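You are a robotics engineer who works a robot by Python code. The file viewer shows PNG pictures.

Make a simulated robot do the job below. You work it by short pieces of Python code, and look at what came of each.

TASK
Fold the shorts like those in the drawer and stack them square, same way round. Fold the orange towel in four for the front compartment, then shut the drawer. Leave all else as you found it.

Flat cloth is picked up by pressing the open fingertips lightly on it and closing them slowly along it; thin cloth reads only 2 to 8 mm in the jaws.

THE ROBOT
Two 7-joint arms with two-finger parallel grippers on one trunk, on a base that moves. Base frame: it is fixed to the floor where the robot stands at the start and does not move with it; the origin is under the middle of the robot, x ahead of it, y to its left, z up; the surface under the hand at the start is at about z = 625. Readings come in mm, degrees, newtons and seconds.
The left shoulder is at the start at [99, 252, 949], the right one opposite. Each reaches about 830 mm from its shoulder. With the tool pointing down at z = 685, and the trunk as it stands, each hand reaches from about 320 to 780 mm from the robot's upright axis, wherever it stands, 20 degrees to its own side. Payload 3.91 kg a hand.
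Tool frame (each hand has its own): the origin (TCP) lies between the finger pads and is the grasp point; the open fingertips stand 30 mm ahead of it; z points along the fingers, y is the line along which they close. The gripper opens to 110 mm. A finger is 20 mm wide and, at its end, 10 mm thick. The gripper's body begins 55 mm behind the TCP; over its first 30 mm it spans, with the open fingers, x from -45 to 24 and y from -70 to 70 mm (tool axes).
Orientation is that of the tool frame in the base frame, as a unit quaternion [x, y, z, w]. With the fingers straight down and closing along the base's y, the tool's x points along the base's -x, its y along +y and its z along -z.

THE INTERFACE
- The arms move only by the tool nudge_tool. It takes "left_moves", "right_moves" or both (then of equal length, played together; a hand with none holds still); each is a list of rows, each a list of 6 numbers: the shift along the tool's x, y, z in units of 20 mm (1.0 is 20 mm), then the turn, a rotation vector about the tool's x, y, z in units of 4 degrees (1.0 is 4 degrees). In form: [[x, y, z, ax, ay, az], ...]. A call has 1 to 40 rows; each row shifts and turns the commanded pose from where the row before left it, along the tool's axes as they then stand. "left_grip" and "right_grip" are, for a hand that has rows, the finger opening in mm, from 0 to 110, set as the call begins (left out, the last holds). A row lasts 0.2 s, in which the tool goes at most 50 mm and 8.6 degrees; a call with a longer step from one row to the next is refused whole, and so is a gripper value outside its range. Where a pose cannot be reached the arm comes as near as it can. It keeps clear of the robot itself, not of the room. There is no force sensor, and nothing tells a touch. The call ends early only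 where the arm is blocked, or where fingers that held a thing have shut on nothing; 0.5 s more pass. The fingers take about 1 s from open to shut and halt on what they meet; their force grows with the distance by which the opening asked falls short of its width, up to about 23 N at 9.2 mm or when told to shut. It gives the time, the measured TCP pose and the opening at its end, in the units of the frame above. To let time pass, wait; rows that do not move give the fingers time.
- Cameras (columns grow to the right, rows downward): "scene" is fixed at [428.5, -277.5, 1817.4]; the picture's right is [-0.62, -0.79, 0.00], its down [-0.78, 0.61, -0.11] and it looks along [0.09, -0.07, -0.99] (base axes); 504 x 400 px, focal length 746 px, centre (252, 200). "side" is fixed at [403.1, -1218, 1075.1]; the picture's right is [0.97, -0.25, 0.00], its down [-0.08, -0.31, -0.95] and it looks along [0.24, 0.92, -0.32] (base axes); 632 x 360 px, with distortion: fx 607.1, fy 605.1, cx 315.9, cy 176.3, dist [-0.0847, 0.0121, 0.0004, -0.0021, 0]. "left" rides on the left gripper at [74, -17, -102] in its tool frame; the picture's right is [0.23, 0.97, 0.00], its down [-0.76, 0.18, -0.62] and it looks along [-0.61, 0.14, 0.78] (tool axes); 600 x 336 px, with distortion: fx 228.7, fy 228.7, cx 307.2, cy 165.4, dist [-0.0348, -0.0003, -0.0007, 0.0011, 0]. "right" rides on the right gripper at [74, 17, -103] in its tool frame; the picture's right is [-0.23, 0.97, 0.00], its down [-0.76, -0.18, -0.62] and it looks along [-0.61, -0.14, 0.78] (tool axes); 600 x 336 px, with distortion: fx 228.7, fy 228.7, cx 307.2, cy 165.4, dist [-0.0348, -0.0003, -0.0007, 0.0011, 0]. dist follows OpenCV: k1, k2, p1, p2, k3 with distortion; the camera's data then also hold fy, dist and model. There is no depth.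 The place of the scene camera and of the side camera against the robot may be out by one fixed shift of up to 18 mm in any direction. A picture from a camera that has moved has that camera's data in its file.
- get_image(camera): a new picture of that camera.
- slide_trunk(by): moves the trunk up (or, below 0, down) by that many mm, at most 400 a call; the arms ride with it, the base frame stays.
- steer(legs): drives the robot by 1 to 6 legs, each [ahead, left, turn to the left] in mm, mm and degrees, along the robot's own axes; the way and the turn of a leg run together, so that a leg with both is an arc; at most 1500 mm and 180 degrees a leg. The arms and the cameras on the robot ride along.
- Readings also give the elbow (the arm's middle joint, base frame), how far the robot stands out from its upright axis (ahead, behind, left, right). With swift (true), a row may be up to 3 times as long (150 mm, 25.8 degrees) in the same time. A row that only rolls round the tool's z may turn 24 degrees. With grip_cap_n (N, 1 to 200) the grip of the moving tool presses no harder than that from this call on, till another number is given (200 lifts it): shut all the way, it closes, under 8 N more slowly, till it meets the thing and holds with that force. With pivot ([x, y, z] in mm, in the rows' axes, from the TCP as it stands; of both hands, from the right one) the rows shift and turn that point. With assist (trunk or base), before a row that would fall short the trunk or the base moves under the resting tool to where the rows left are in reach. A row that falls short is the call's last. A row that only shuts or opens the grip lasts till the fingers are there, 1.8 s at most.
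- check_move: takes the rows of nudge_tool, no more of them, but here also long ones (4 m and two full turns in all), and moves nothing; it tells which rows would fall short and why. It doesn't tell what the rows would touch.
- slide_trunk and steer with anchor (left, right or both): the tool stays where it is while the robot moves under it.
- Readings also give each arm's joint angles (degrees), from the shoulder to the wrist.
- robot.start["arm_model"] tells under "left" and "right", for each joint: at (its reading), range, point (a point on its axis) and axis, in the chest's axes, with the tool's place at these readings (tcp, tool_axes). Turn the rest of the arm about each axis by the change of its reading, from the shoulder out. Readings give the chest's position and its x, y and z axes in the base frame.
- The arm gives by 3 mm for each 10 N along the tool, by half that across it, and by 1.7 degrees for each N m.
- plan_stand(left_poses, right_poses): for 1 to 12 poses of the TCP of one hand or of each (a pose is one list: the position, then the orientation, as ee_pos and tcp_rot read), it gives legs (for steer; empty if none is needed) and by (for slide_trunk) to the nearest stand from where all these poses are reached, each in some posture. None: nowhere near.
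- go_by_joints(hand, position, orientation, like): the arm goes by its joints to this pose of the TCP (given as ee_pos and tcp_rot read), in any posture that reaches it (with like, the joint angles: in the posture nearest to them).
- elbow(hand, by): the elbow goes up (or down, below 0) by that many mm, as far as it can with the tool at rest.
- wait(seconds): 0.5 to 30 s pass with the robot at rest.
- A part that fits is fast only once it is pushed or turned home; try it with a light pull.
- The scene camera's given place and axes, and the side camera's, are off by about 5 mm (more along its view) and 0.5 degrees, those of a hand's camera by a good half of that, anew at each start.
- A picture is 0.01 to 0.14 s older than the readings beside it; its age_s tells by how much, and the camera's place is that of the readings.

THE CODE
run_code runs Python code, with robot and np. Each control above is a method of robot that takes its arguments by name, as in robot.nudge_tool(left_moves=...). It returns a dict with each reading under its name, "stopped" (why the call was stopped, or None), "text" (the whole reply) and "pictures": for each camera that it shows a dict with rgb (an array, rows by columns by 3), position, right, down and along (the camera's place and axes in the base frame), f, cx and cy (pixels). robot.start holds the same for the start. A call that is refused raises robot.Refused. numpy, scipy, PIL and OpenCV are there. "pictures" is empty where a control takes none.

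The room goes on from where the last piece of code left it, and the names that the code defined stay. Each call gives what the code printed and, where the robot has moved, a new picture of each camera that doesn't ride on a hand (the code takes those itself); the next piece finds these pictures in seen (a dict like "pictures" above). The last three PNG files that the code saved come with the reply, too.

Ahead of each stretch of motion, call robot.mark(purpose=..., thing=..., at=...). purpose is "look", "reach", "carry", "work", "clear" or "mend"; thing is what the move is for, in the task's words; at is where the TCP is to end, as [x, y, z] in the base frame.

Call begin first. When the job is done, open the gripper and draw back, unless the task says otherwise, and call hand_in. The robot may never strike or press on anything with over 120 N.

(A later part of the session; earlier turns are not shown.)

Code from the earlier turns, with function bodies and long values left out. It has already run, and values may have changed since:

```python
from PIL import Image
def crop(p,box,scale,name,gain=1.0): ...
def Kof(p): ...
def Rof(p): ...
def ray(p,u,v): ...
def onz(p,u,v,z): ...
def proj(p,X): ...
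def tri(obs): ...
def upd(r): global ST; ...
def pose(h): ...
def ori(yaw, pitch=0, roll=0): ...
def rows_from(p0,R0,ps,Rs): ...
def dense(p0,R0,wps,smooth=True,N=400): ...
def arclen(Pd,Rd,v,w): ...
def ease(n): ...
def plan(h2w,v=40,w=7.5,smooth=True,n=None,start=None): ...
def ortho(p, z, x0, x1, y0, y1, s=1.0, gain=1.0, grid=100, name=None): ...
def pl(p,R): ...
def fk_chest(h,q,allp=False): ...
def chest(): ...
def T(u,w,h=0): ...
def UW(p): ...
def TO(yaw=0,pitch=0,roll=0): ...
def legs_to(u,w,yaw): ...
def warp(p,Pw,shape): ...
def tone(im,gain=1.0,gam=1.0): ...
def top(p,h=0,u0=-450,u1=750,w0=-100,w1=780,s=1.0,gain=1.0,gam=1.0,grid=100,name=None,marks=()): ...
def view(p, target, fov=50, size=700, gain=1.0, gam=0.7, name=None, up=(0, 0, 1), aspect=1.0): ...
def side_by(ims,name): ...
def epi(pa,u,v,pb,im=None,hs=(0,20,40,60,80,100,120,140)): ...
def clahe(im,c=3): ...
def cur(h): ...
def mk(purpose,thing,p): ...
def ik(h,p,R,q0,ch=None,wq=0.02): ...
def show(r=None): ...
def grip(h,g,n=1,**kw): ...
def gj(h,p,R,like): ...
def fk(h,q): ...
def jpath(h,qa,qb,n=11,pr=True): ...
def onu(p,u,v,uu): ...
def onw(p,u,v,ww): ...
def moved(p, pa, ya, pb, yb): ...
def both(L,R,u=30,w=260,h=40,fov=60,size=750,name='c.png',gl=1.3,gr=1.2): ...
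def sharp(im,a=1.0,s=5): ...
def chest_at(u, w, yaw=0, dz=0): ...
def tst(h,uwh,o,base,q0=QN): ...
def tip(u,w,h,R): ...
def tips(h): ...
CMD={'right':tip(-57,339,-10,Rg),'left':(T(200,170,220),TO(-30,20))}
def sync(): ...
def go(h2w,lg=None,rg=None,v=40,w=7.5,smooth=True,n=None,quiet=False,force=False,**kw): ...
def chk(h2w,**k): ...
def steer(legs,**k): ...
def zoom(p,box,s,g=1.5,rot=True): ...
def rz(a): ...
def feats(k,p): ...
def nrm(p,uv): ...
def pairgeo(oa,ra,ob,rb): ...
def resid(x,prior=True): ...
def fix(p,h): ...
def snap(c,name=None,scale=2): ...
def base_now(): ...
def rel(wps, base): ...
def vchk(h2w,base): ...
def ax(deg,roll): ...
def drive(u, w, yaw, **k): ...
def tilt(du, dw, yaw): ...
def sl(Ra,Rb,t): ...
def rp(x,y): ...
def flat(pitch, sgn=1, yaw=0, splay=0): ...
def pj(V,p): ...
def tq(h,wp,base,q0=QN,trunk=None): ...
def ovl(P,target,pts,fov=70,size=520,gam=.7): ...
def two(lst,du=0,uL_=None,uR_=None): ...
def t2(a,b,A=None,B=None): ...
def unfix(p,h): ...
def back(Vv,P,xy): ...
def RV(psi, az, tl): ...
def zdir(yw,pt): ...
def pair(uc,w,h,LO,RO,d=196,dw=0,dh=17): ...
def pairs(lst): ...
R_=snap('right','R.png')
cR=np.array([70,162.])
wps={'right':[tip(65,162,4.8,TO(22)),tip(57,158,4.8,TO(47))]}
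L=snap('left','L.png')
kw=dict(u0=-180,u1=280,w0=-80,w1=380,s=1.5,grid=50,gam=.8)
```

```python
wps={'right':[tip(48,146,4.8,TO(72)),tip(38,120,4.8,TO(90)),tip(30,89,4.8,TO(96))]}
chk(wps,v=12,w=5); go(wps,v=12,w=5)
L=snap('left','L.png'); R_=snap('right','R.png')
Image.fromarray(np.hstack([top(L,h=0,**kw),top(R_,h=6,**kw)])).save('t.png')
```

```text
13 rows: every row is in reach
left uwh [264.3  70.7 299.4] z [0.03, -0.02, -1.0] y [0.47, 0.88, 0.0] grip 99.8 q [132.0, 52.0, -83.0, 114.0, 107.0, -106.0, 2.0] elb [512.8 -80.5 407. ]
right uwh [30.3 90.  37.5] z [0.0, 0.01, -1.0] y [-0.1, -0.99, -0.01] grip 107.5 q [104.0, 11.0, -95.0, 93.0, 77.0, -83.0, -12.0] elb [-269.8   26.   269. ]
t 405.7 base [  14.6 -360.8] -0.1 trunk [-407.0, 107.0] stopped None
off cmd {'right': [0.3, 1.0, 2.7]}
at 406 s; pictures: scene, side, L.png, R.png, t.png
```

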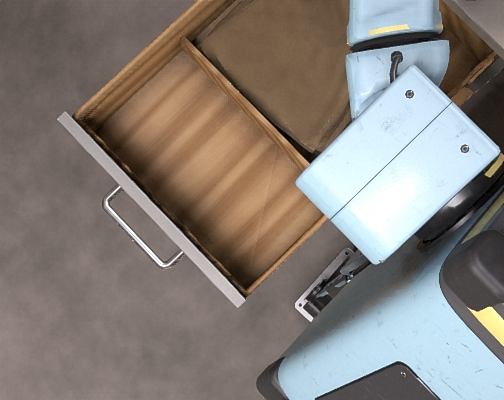

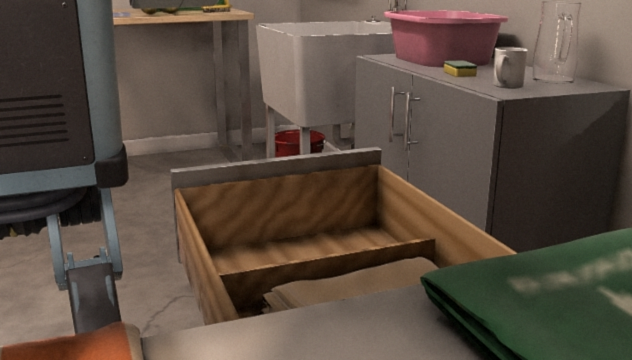

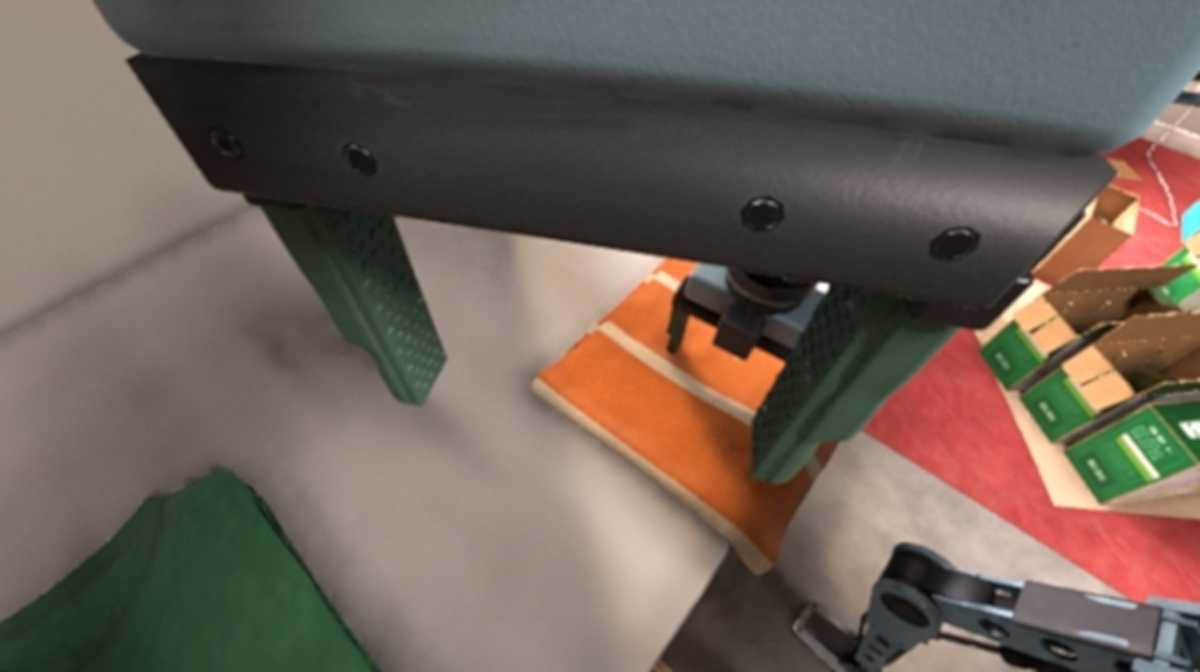

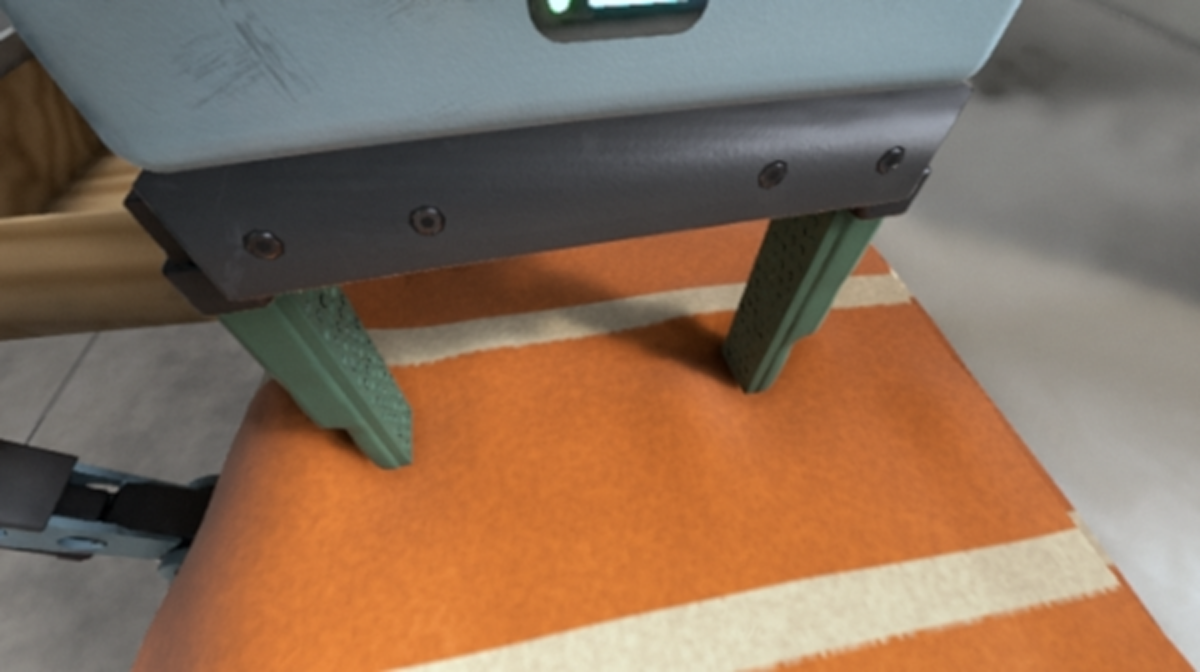

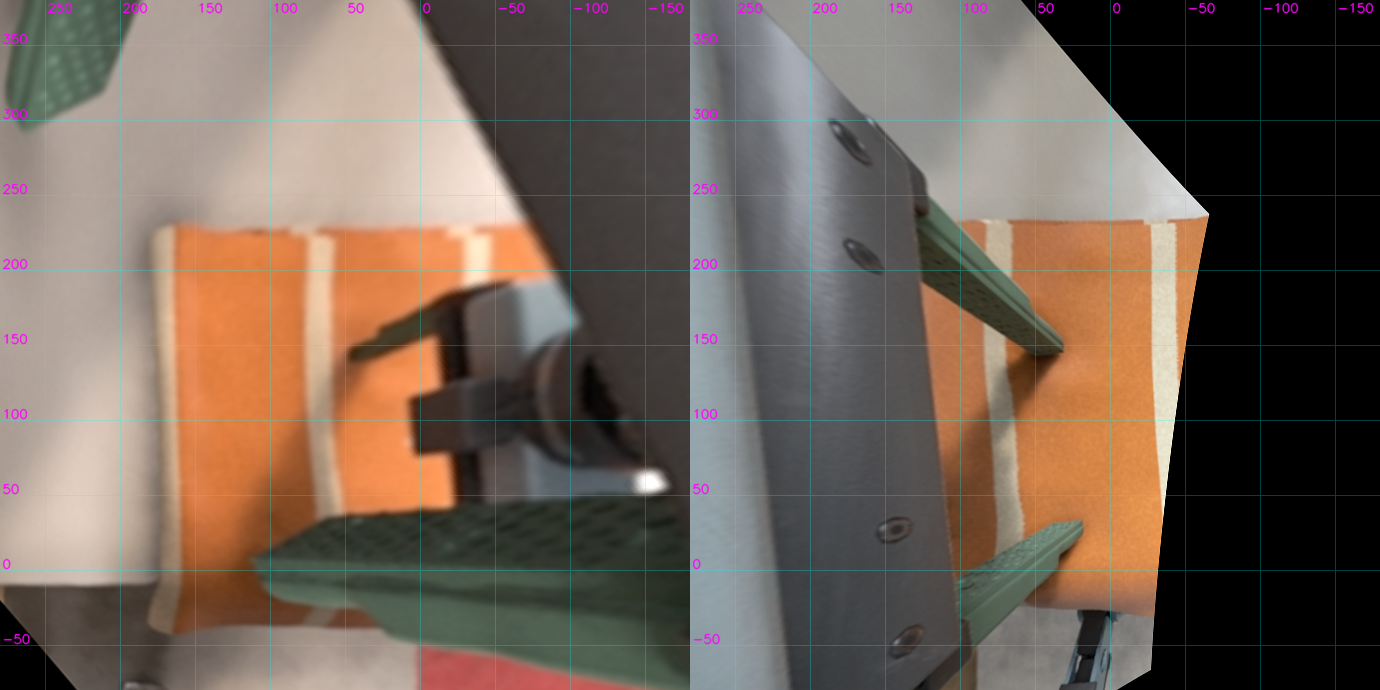

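```python
uL,uR=150,-78
FL,FR=flat(56,1),flat(56,-1)
mk('reach','orange towel',tip(uR,-3,8,FR)[0])
go({'right':[tip(20,92,75,TO(92))]},quiet=True)
drive(35,-482,0)
wps={'left':[tip(200,-60,150,sl(CMD['left'][1],FL,.5)),tip(uL,-66,36,FL)],'right':[tip(-40,-50,72,sl(CMD['right'][1],FR,.55)),tip(uR,-66,38,FR)]}
chk(wps); go(wps,lg=96,rg=96)
L=snap('left'); R_=snap('right')
a=ovl(L,T(uL-10,-20,-5),[(T(uu,-30,hh-5),(255,0,0) if hh==0 else (0,255,255)) for hh in(-30,-15,0,15) for uu in (uL+25,uL,uL-45)]+[(T(uu,0,-5),(255,0,255)) for uu in range(0,260,20)])
b=ovl(R_,T(uR+10,-20,0),[(T(uu,-30,hh),(255,0,0) if hh==0 else (0,255,255)) for hh in(-30,-15,0,15) for uu in (uR+45,uR,uR-25)]+[(T(uu,0,0),(255,0,255)) for uu in range(-180,60,20)])
Image.fromarray(np.hstack([a,b])).save('v.png')
```

```text
left uwh [285.6 -50.6 299.7] z [0.03, -0.02, -1.0] y [0.47, 0.88, 0.0] grip 99.8 q [132.0, 52.0, -83.0, 114.0, 107.0, -106.0, 2.0] elb [ 534.2 -203.1  408.1]
right uwh [ 40.9 -29.4 104.6] z [-0.0, -0.0, -1.0] y [-0.04, -1.0, 0.0] grip 107.8 q [110.0, 13.0, -91.0, 97.0, 84.0, -89.0, -8.0] elb [-261.3  -90.9  304.8]
t 408.4 base [  35.3 -481.5] -0.1 trunk [-408.0, 107.0] stopped None
10 rows: every row is in reach
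left uwh [149.5 -92.5  52.4] z [-0.0, 0.83, -0.56] y [-0.0, 0.56, 0.83] grip 95.8 q [106.0, 24.0, -126.0, 138.0, 6.0, -105.0, 34.0] elb [ 404.8 -116.9  268.9]
right uwh [-78.6 -92.1  54.7] z [0.01, 0.83, -0.56] y [-0.0, -0.56, -0.83] grip 95.8 q [104.0, 27.0, -123.0, 139.0, 4.0, -105.0, 31.0] elb [-342.5 -122.3  258.9]
t 410.8 base [  35.4 -481.7] -0.1 trunk [-408.0, 107.0] stopped None
off cmd {'left': [-0.5, -1.6, -0.4], 'right': [-0.6, -1.2, -0.1]}
at 411 s; pictures: scene, side, v.png
```

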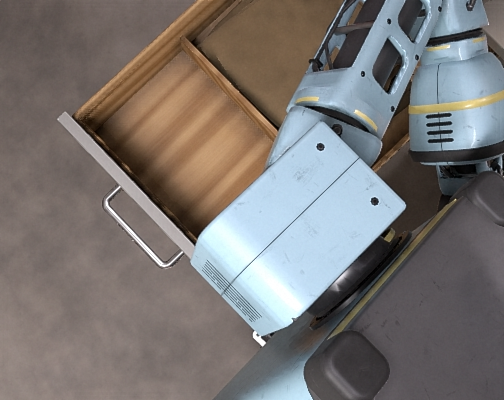

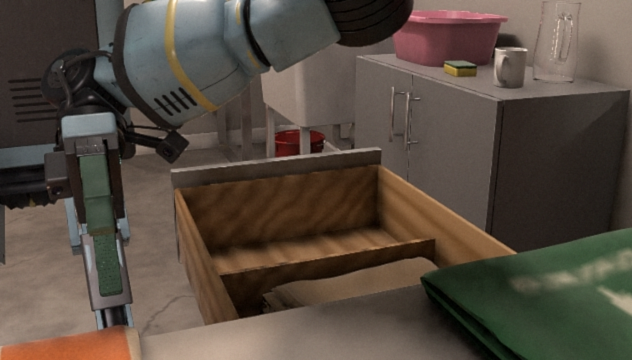

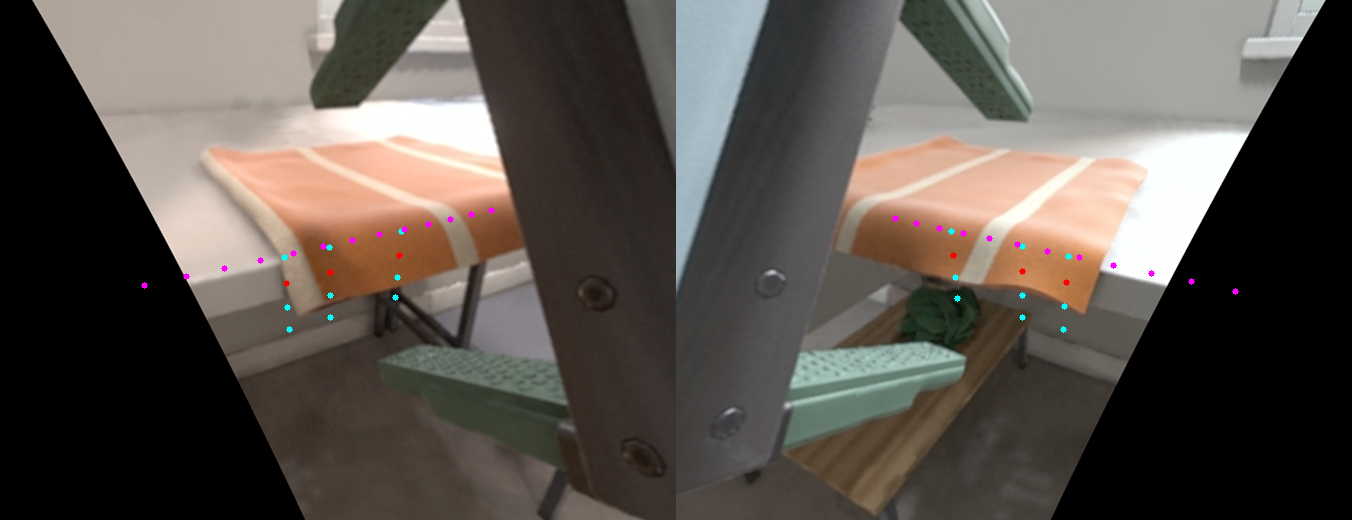

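```python
VLa=view(L,T(uL-10,-20,-5),fov=70,size=520,aspect=1.3); VRa=view(R_,T(uR+10,-20,0),fov=70,size=520,aspect=1.3)
Image.fromarray(np.hstack([top(L,h=-5,u0=100,u1=260,w0=-60,w1=60,s=4,grid=20,gam=.8),top(R_,h=0,u0=-180,u1=-20,w0=-60,w1=60,s=4,grid=20,gam=.8)])).save('t.png')
```

```text
at 411 s; pictures: t.png
```

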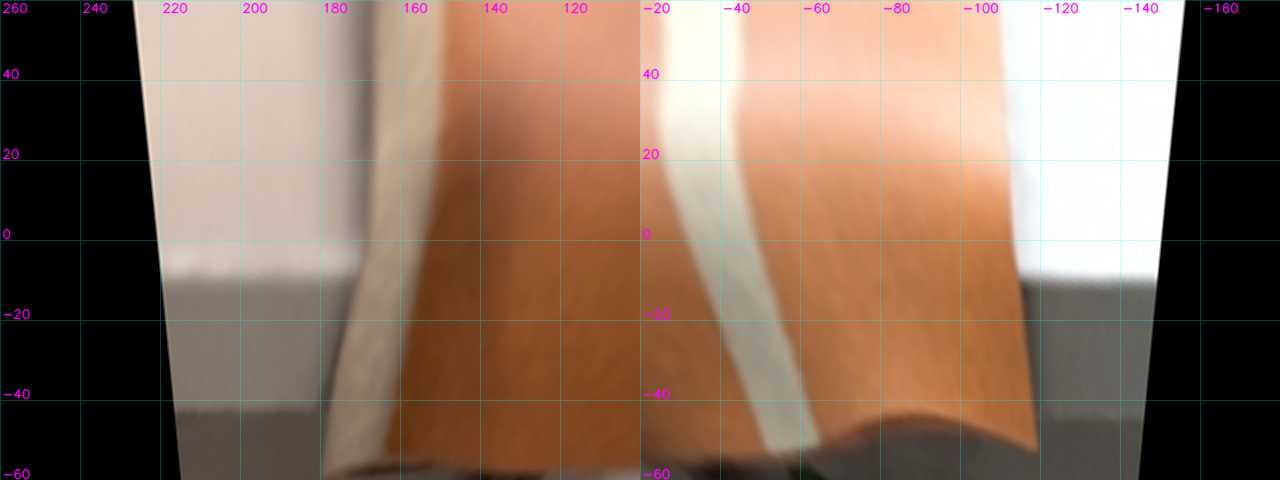

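```python
uL,uR=146,-78
def two(lst,du=0,dl=-5):
    return {'left':[tip(uL+du,w,h+dl,flat(p,1)) for w,h,p in lst],'right':[tip(uR+du,w,h,flat(p,-1)) for w,h,p in lst]}
go(two([(-38,4,56),(-14,-9,56),(7,-10,56)]),lg=70,rg=70,v=18,quiet=True)
go(two([(7,27,56)]),v=14)
L=snap('left'); R_=snap('right')
a=ovl(L,T(uL-10,-20,0),[],size=420); b=ovl(R_,T(uR+10,-20,5),[],size=420)
Image.fromarray(np.hstack([a,b])).save('v.png')
```

```text
left uwh [145.7 -18.8  38.9] z [-0.0, 0.83, -0.56] y [-0.0, 0.56, 0.83] grip 69.8 q [109.0, 26.0, -124.0, 126.0, 9.0, -90.0, 30.0] elb [ 412.9 -115.9  286.9]
right uwh [-78.5 -19.2  43.8] z [0.0, 0.83, -0.56] y [0.0, -0.56, -0.83] grip 69.8 q [107.0, 29.0, -121.0, 127.0, 7.0, -90.0, 27.0] elb [-354.3 -123.3  279. ]
t 413.8 base [  35.4 -481.7] -0.1 trunk [-408.0, 107.0] stopped None
off cmd {'left': [-0.3, -0.9, 0.1], 'right': [-0.5, -1.4, 0.0]}
at 414 s; pictures: scene, side, v.png
```

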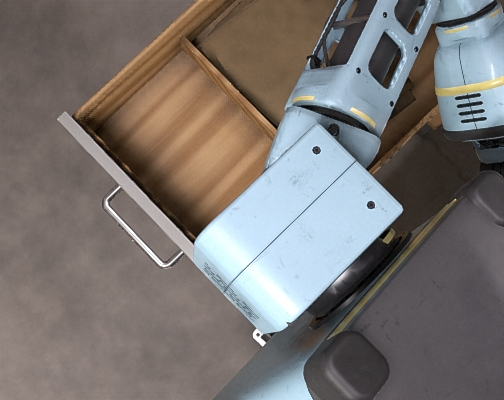

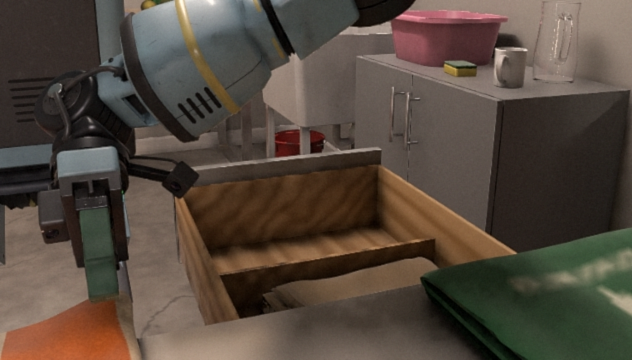

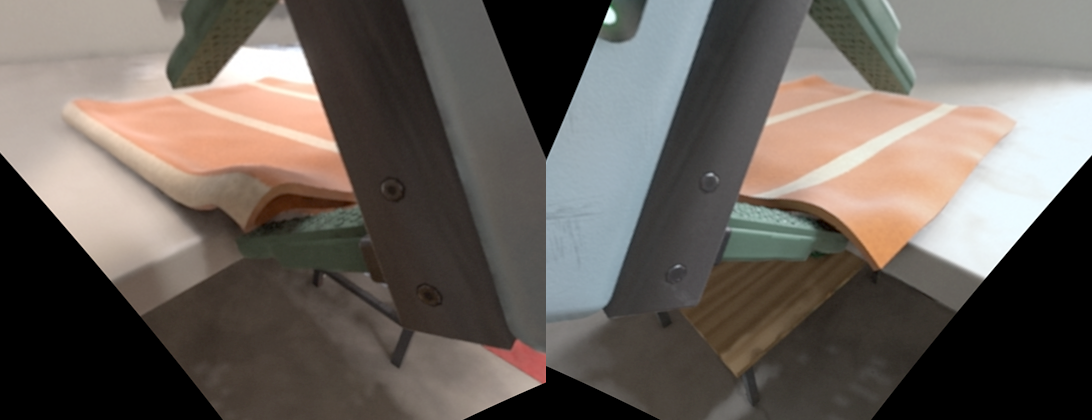

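```python
b0=view(R_,T(uR,-20,5),fov=30,size=450,aspect=1.4,gam=.6)['rgb']
go(two([(-4,11,56)]),lg=0,rg=0,n=5)
L=snap('left'); R_=snap('right')
b1=view(R_,T(uR,-20,10),fov=30,size=450,aspect=1.4,gam=.6)['rgb']; a1=view(L,T(uL,-20,5),fov=30,size=450,aspect=1.4,gam=.6)['rgb']
Image.fromarray(np.vstack([np.hstack([b0,b1]),np.hstack([a1,a1*0])])).save('v.png')
```

```text
left uwh [145.8 -29.4  23.8] z [-0.0, 0.83, -0.56] y [-0.0, 0.56, 0.83] grip 6.0 q [107.0, 25.0, -126.0, 126.0, 7.0, -92.0, 32.0] elb [ 407.8 -116.4  276. ]
right uwh [-78.1 -29.2  27.5] z [0.0, 0.83, -0.56] y [0.0, -0.56, -0.83] grip 5.5 q [105.0, 28.0, -123.0, 127.0, 5.0, -91.0, 29.0] elb [-348.5 -122.8  269.1]
t 415.3 base [  35.4 -481.7] -0.1 trunk [-408.0, 107.0] stopped None
off cmd {'left': [-0.2, -0.5, 1.0], 'right': [-0.1, -0.4, -0.3]}
at 415 s; pictures: scene, side, v.png
```

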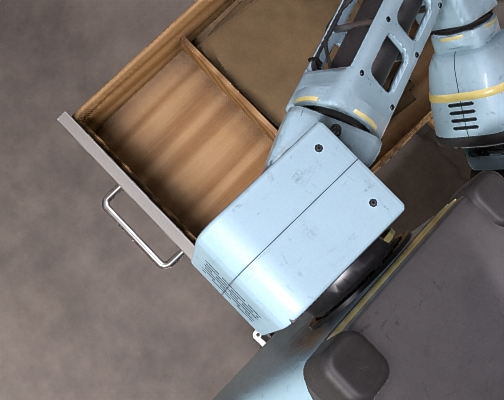

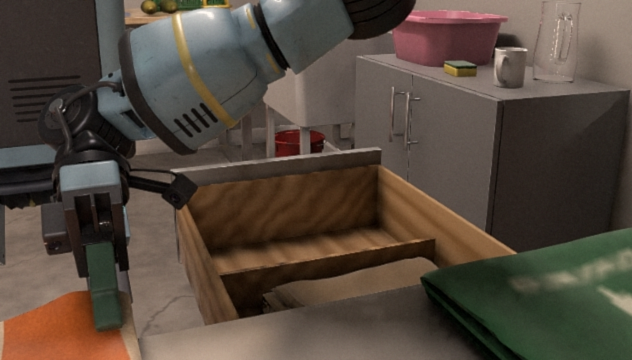

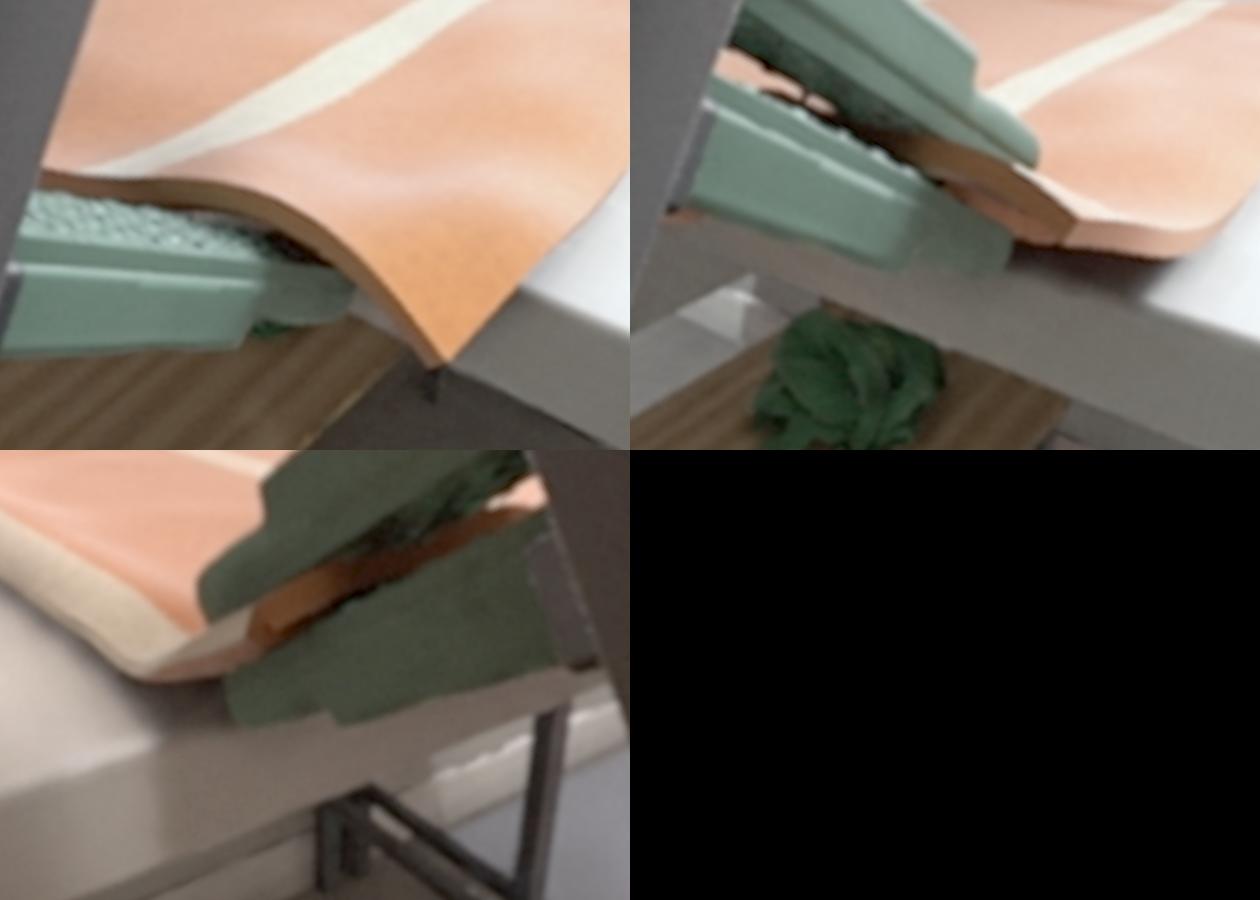

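```python
wps=two([(-12,55,42),(-24,104,26)])
mk('work','orange towel',tip(uR,117,22,flat(-20,-1))[0])
chk(wps,v=20); go(wps,v=20)
L=snap('left','L.png'); R_=snap('right','R.png')
kw=dict(u0=-160,u1=220,w0=-40,w1=260,s=1.8,grid=50,gam=.8)
Image.fromarray(np.hstack([top(L,h=1,**kw),top(R_,h=6,**kw)])).save('t.png')
```

```text
7 rows: every row is in reach
left uwh [145.9 -37.4 126.8] z [-0.0, 0.44, -0.9] y [0.0, 0.9, 0.44] grip 5.8 q [124.0, 33.0, -107.0, 128.0, 61.0, -79.0, 11.0] elb [ 444.  -126.9  375. ]
right uwh [-77.7 -37.9 131. ] z [-0.0, 0.44, -0.9] y [-0.0, -0.9, -0.44] grip 5.5 q [122.0, 35.0, -104.0, 129.0, 61.0, -82.0, 9.0] elb [-379.8 -130.   364.9]
t 417.2 base [  35.4 -481.7] -0.1 trunk [-408.0, 107.0] stopped None
off cmd {'left': [-0.1, -0.3, 0.8], 'right': [0.3, -0.8, 0.0]}
at 417 s; pictures: scene, side, L.png, R.png, t.png
```

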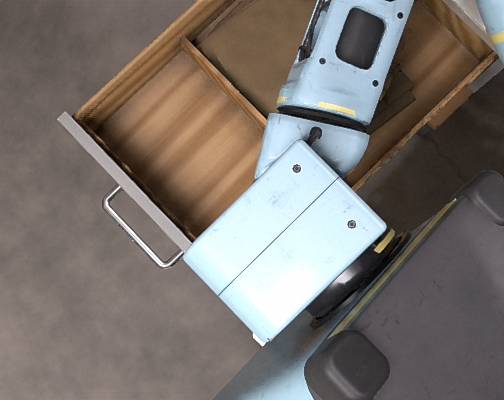

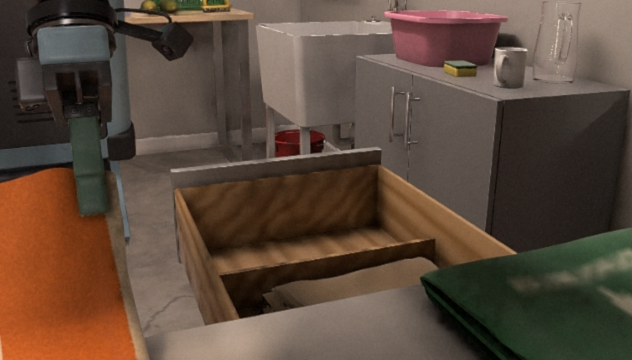

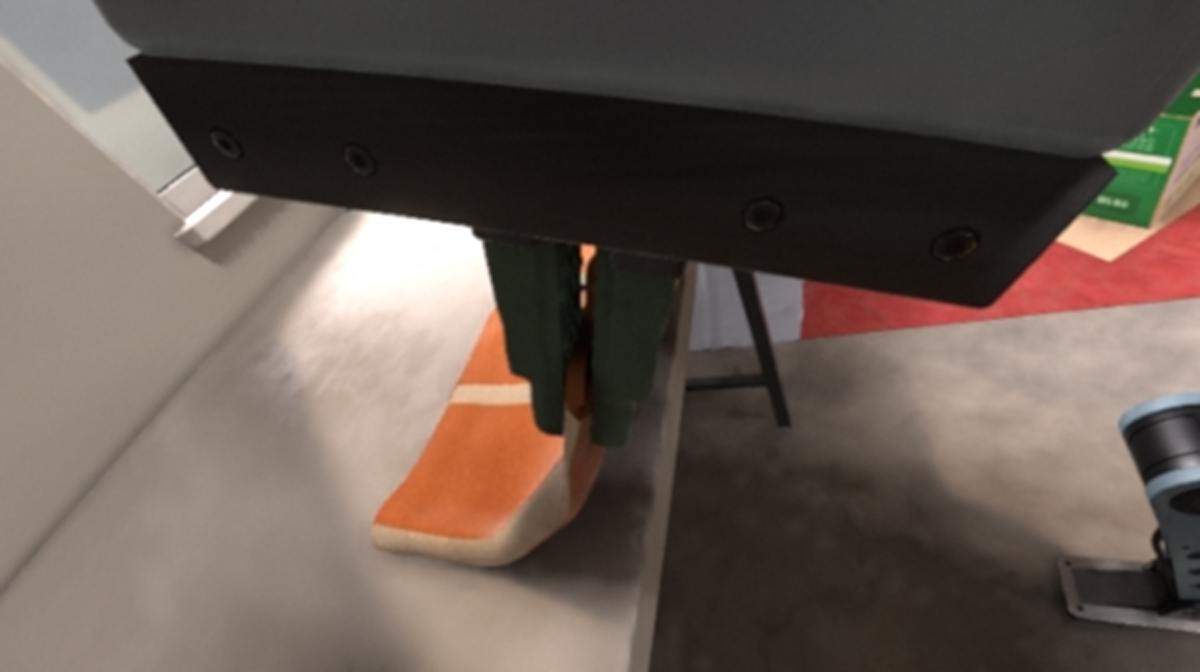

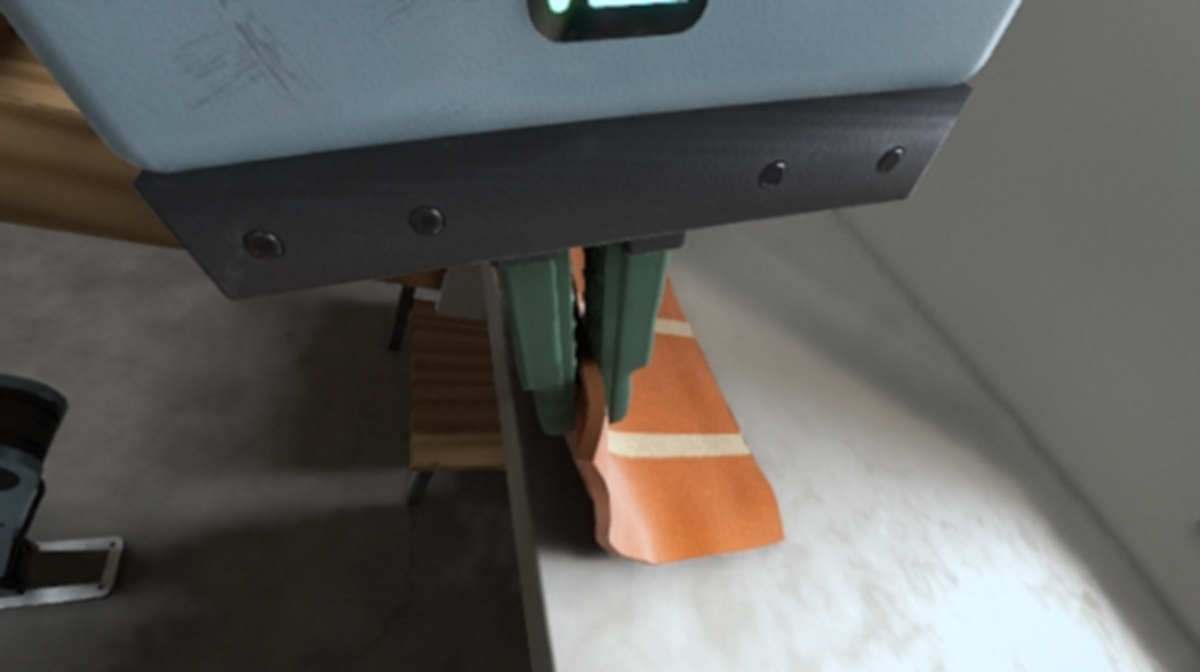

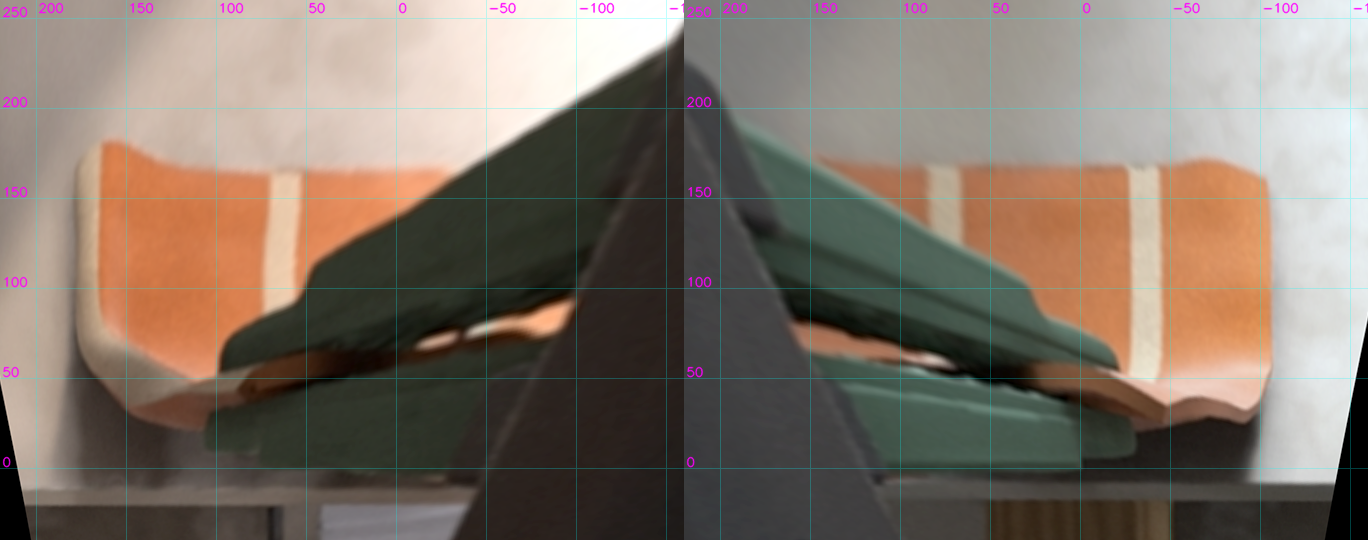

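```python
for pe in (-24,-20,-16,-12):
    wps=two([(25,84,9),(80,64,-7),(131,21,pe)])
    r=chk(wps,v=18)
    if 'short' not in r['text']: break
print(pe); go(wps,v=18)
L=snap('left','L.png'); R_=snap('right','R.png')
Image.fromarray(np.hstack([top(L,h=1,**kw),top(R_,h=6,**kw)])).save('t.png')
```

```text
13 rows: left hand would fall short: row 12, 13 (row 12: the arm is stretched; short by 9.0 mm and 2.0 degrees; the last pose is in reach with the trunk moved by -100.0 mm; with assist the robot looks for a place from which the rows are in reach)
right hand would fall short: row 12, 13 (row 12: the arm is stretched; short by 7.0 mm and 1.0 degrees; the last pose is in reach with the trunk moved by -100.0 mm; with assist the robot looks for a place from which the rows are in reach)
13 rows: left hand would fall short: row 13 (row 13: the arm is stretched; short by 8.0 mm and 1.0 degrees; the last pose is in reach with the trunk moved by -50.0 mm; with assist the robot looks for a place from which the rows are in reach)
right hand would fall short: row 13 (row 13: the arm is stretched; short by 6.0 mm and 1.0 degrees; the last pose is in reach with the trunk moved by -50.0 mm; with assist the robot looks for a place from which the rows are in reach)
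13 rows: every row is in reach
-16
left uwh [145.2 138.5  45.4] z [-0.0, -0.28, -0.96] y [-0.0, 0.96, -0.28] grip 6.0 q [107.0, -2.0, -100.0, 22.0, 102.0, -93.0, -66.0] elb [245.7 -94.7 287. ]
right uwh [-77.6 137.7  50.7] z [-0.0, -0.27, -0.96] y [-0.0, -0.96, 0.27] grip 5.5 q [108.0, 1.0, -98.0, 29.0, 101.0, -93.0, -63.0] elb [-191.8  -90.7  291.1]
t 420.4 base [  35.5 -481.8] -0.1 trunk [-408.0, 107.0] stopped None
off cmd {'left': [-0.8, -0.8, 0.6], 'right': [0.4, -1.6, 0.9]}
at 420 s; pictures: scene, side, L.png, R.png, t.png
```

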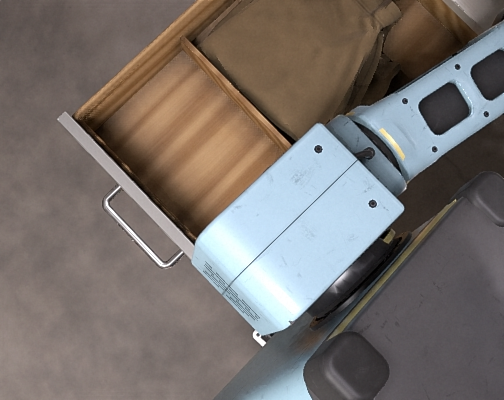

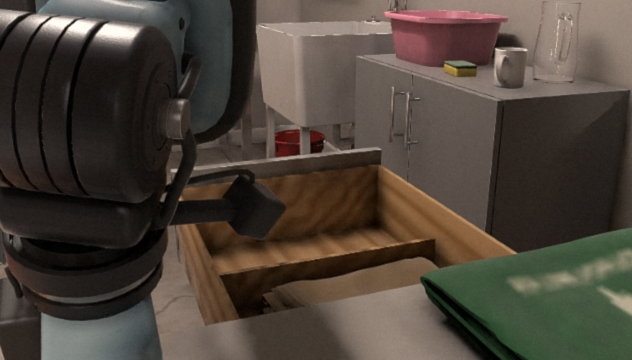

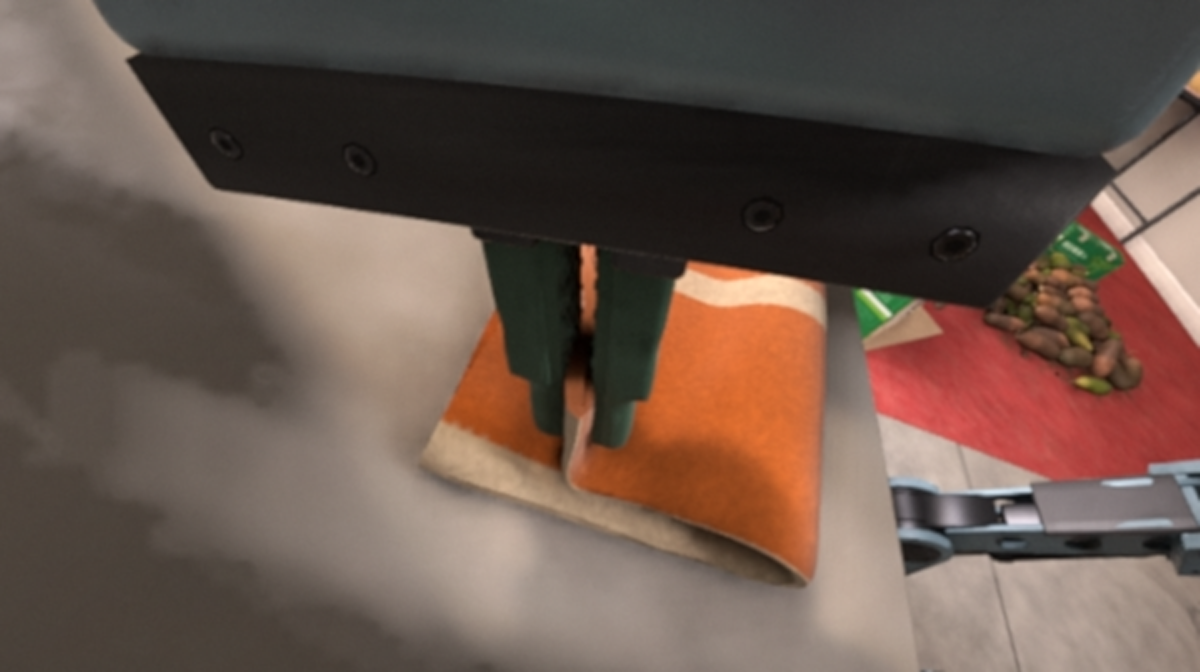

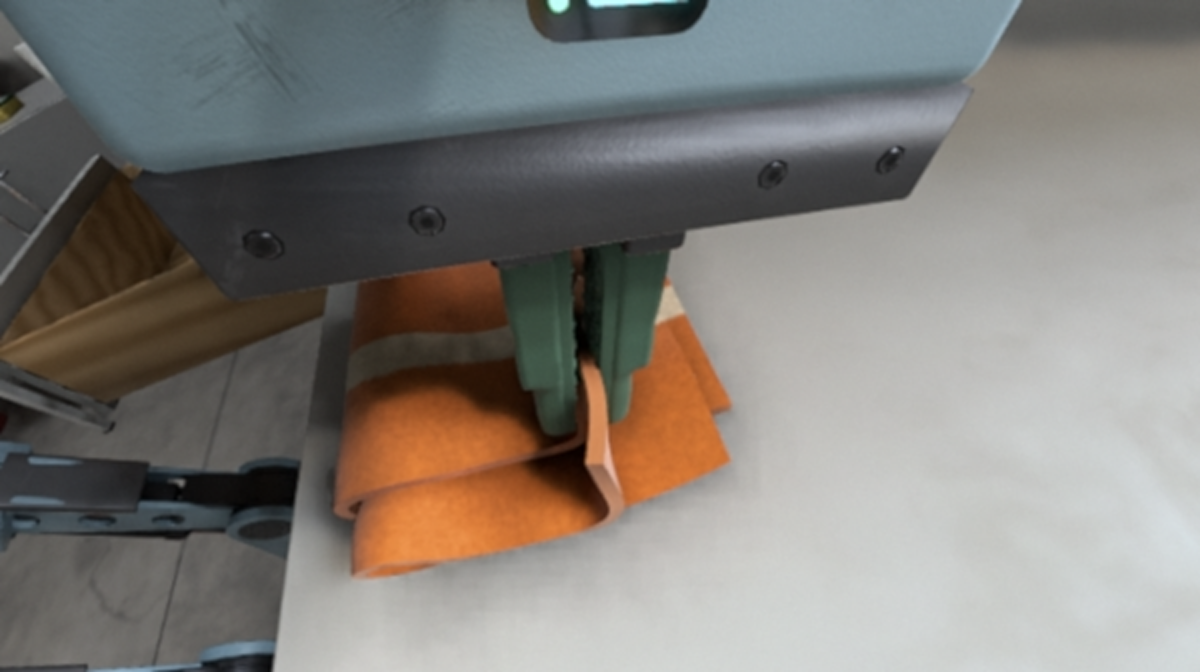

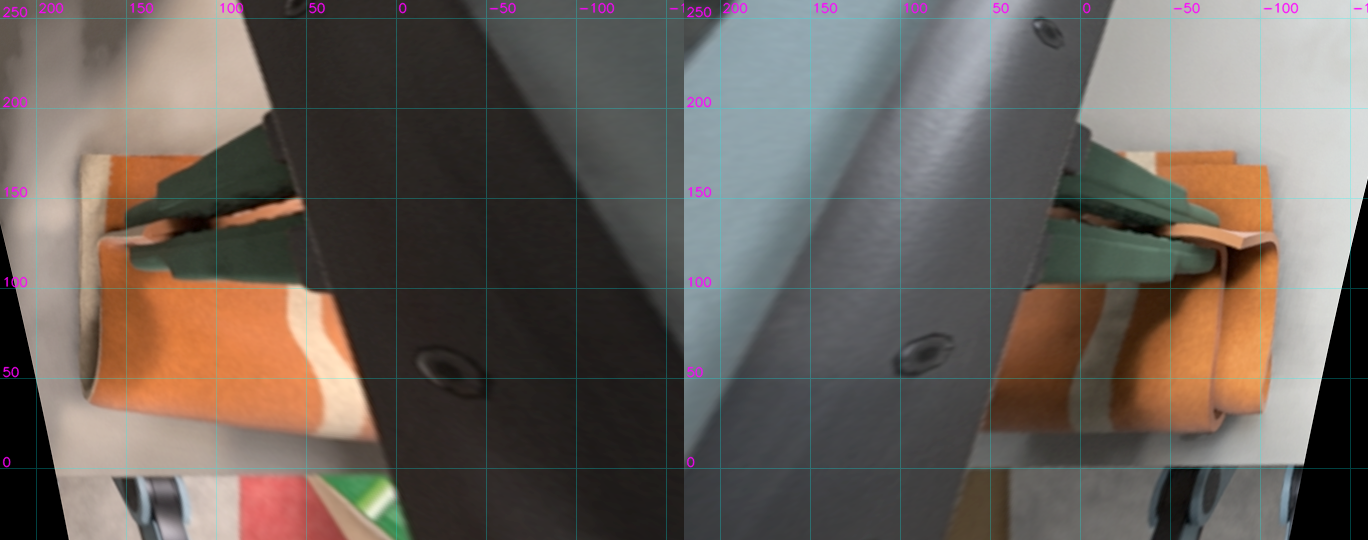

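```python
go(two([(135,21,-14)],du=4),v=10,quiet=True)
wps=two([(152,24,-8),(166,46,-3),(140,85,0),(95,75,0)],du=4)
chk(wps,v=16)
mk('clear','orange towel',wps['right'][-1][0])
grip(['left','right'],20)
go(wps,v=16)
L=snap('left','L.png'); R_=snap('right','R.png')
Image.fromarray(np.hstack([top(L,h=6,**kw),top(R_,h=11,**kw)])).save('t.png')
```

```text
10 rows: every row is in reach
grip [20.0, 20.5] None
left uwh [149.6  94.7 100.2] z [0.0, 0.0, -1.0] y [0.0, 1.0, 0.0] grip 20.0 q [119.0, 21.0, -104.0, 77.0, 96.0, -78.0, -34.0] elb [ 380.2 -100.2  353. ]
right uwh [-74.1  94.2 105.1] z [-0.0, 0.01, -1.0] y [-0.0, -1.0, -0.01] grip 20.5 q [118.0, 22.0, -102.0, 78.0, 94.0, -80.0, -34.0] elb [-309.8  -99.7  347.9]
t 429.0 base [  35.4 -481.7] -0.1 trunk [-408.0, 107.0] stopped None
off cmd {'left': [-0.4, -0.3, 0.2], 'right': [-0.1, -0.8, 0.1]}
at 429 s; pictures: scene, side, L.png, R.png, t.png
```

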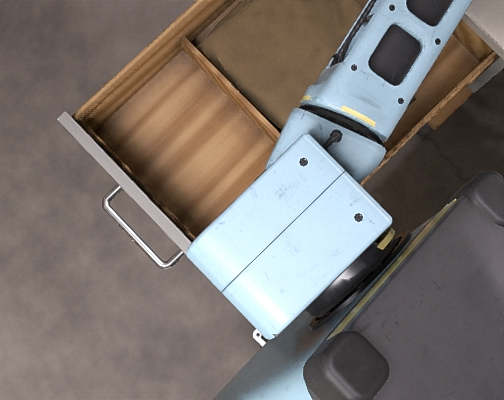

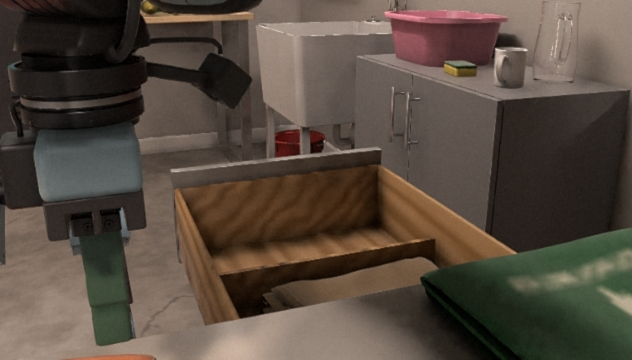

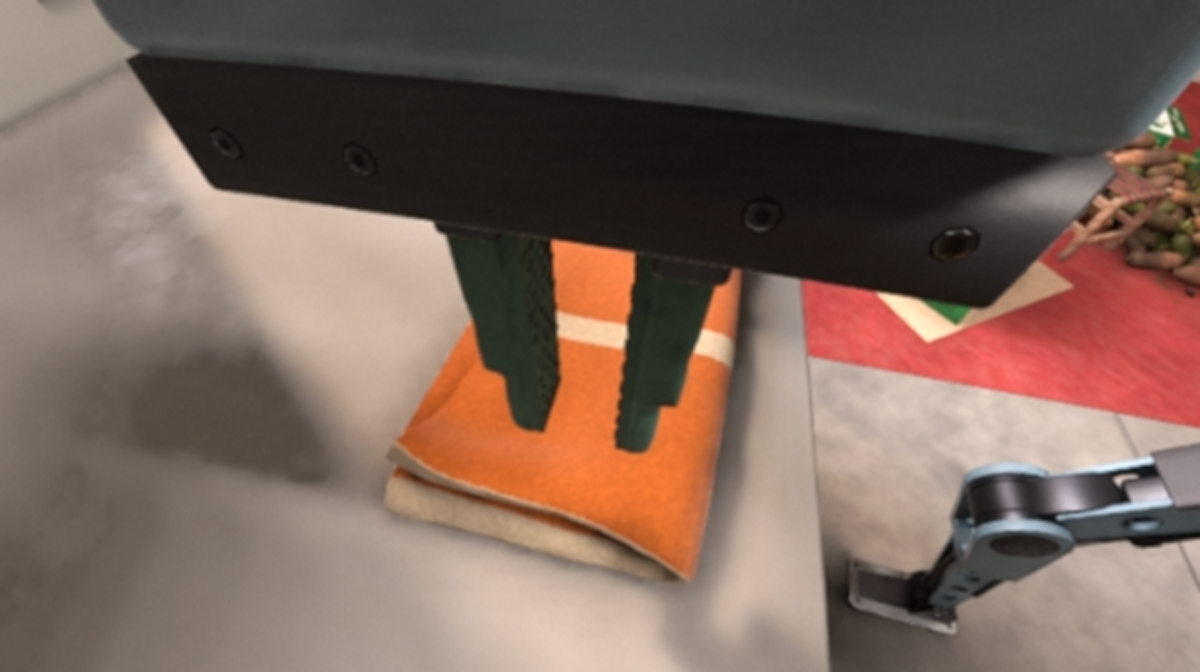

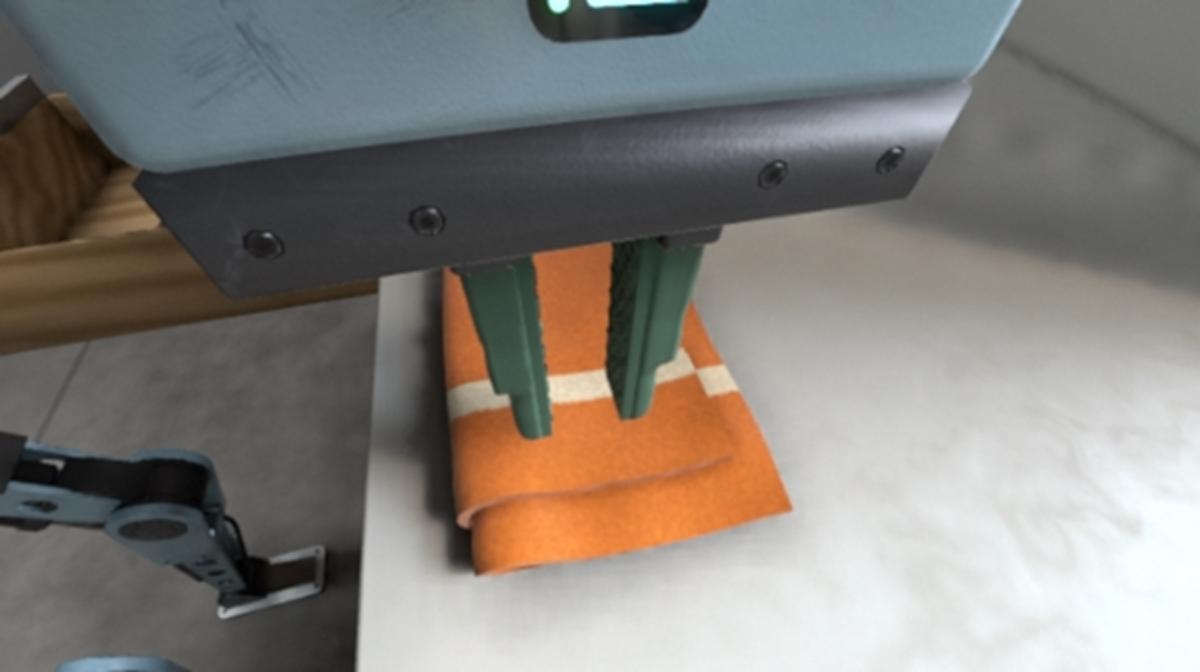

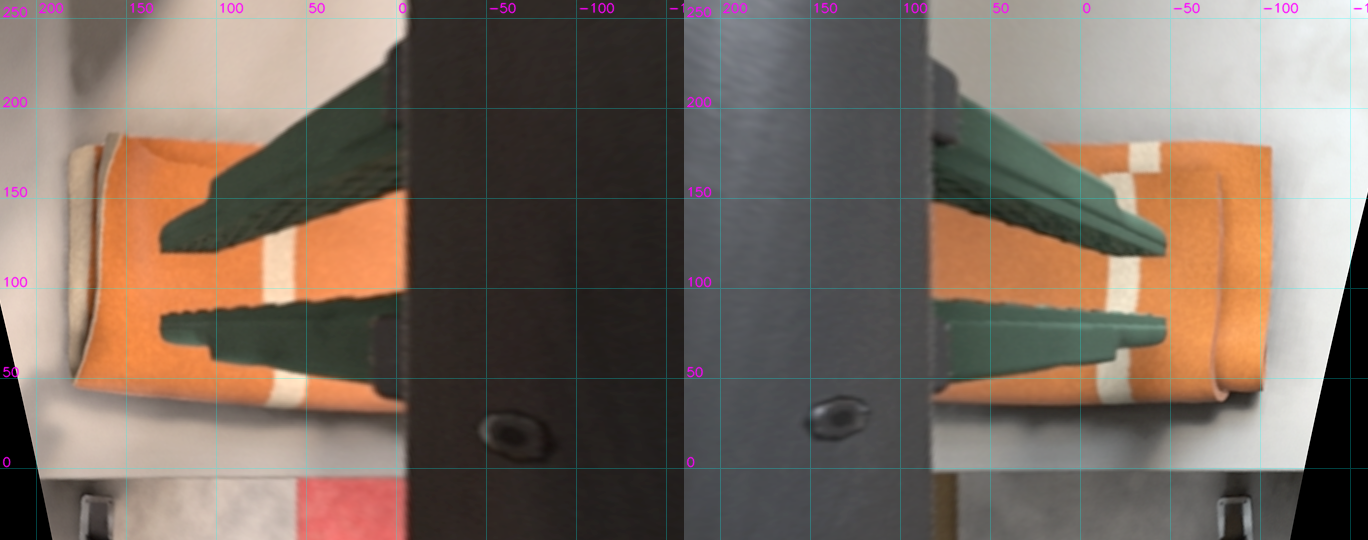

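```python
uL,uR=119,-43
mk('reach','orange towel',tip(uR,102,11,flat(0,-1))[0])
go(two([(102,40,0),(102,11.5,0)]),v=16)
print(tips('left'),tips('right'))
```

```text
left uwh [118.3 101.6  39.1] z [0.0, 0.0, -1.0] y [0.0, 1.0, 0.0] grip 20.0 q [112.0, 14.0, -105.0, 69.0, 92.0, -74.0, -35.0] elb [342.1 -92.9 313. ]
right uwh [-42.9 101.1  44.4] z [-0.0, 0.01, -1.0] y [-0.0, -1.0, -0.01] grip 20.5 q [111.0, 15.0, -102.0, 70.0, 90.0, -76.0, -34.0] elb [-271.3  -92.9  309.1]
t 430.7 base [  35.4 -481.8] -0.1 trunk [-408.0, 107.0] stopped None
off cmd {'left': [-0.7, -0.4, 2.6], 'right': [0.1, -0.9, 2.9]}
[118.5 101.6   9.1] [-42.9 101.3  14.4]
at 431 s; pictures: scene, side
```

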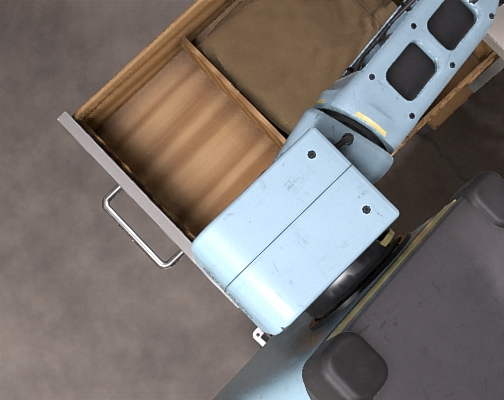

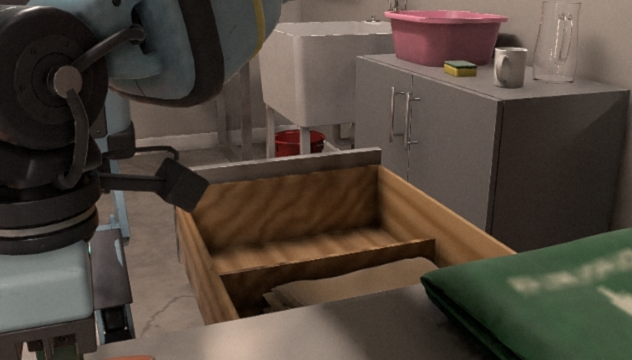

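```python
mk('work','orange towel',tip(uR,26,12,flat(0,-1))[0])
go(two([(26,12,0)]),v=16)
L=snap('left'); R_=snap('right')
kw=dict(u0=-160,u1=220,w0=-80,w1=160,s=1.8,grid=50,gam=.8)
Image.fromarray(np.hstack([top(L,h=9,**kw),top(R_,h=14,**kw)])).save('t.png')
```

```text
left uwh [118.4  26.3  39.4] z [0.0, 0.0, -1.0] y [0.0, 1.0, 0.0] grip 20.0 q [114.0, 21.0, -108.0, 91.0, 88.0, -72.0, -19.0] elb [ 382.9 -100.8  324.9]
right uwh [-42.7  26.2  44.4] z [0.0, 0.01, -1.0] y [0.0, -1.0, -0.01] grip 20.5 q [113.0, 22.0, -104.0, 92.0, 86.0, -74.0, -19.0] elb [-311.3 -101.   317.9]
t 432.3 base [  35.4 -481.7] -0.1 trunk [-408.0, 107.0] stopped None
off cmd {'left': [-0.6, 0.3, 2.4], 'right': [0.3, 0.2, 2.4]}
at 432 s; pictures: scene, side, t.png
```

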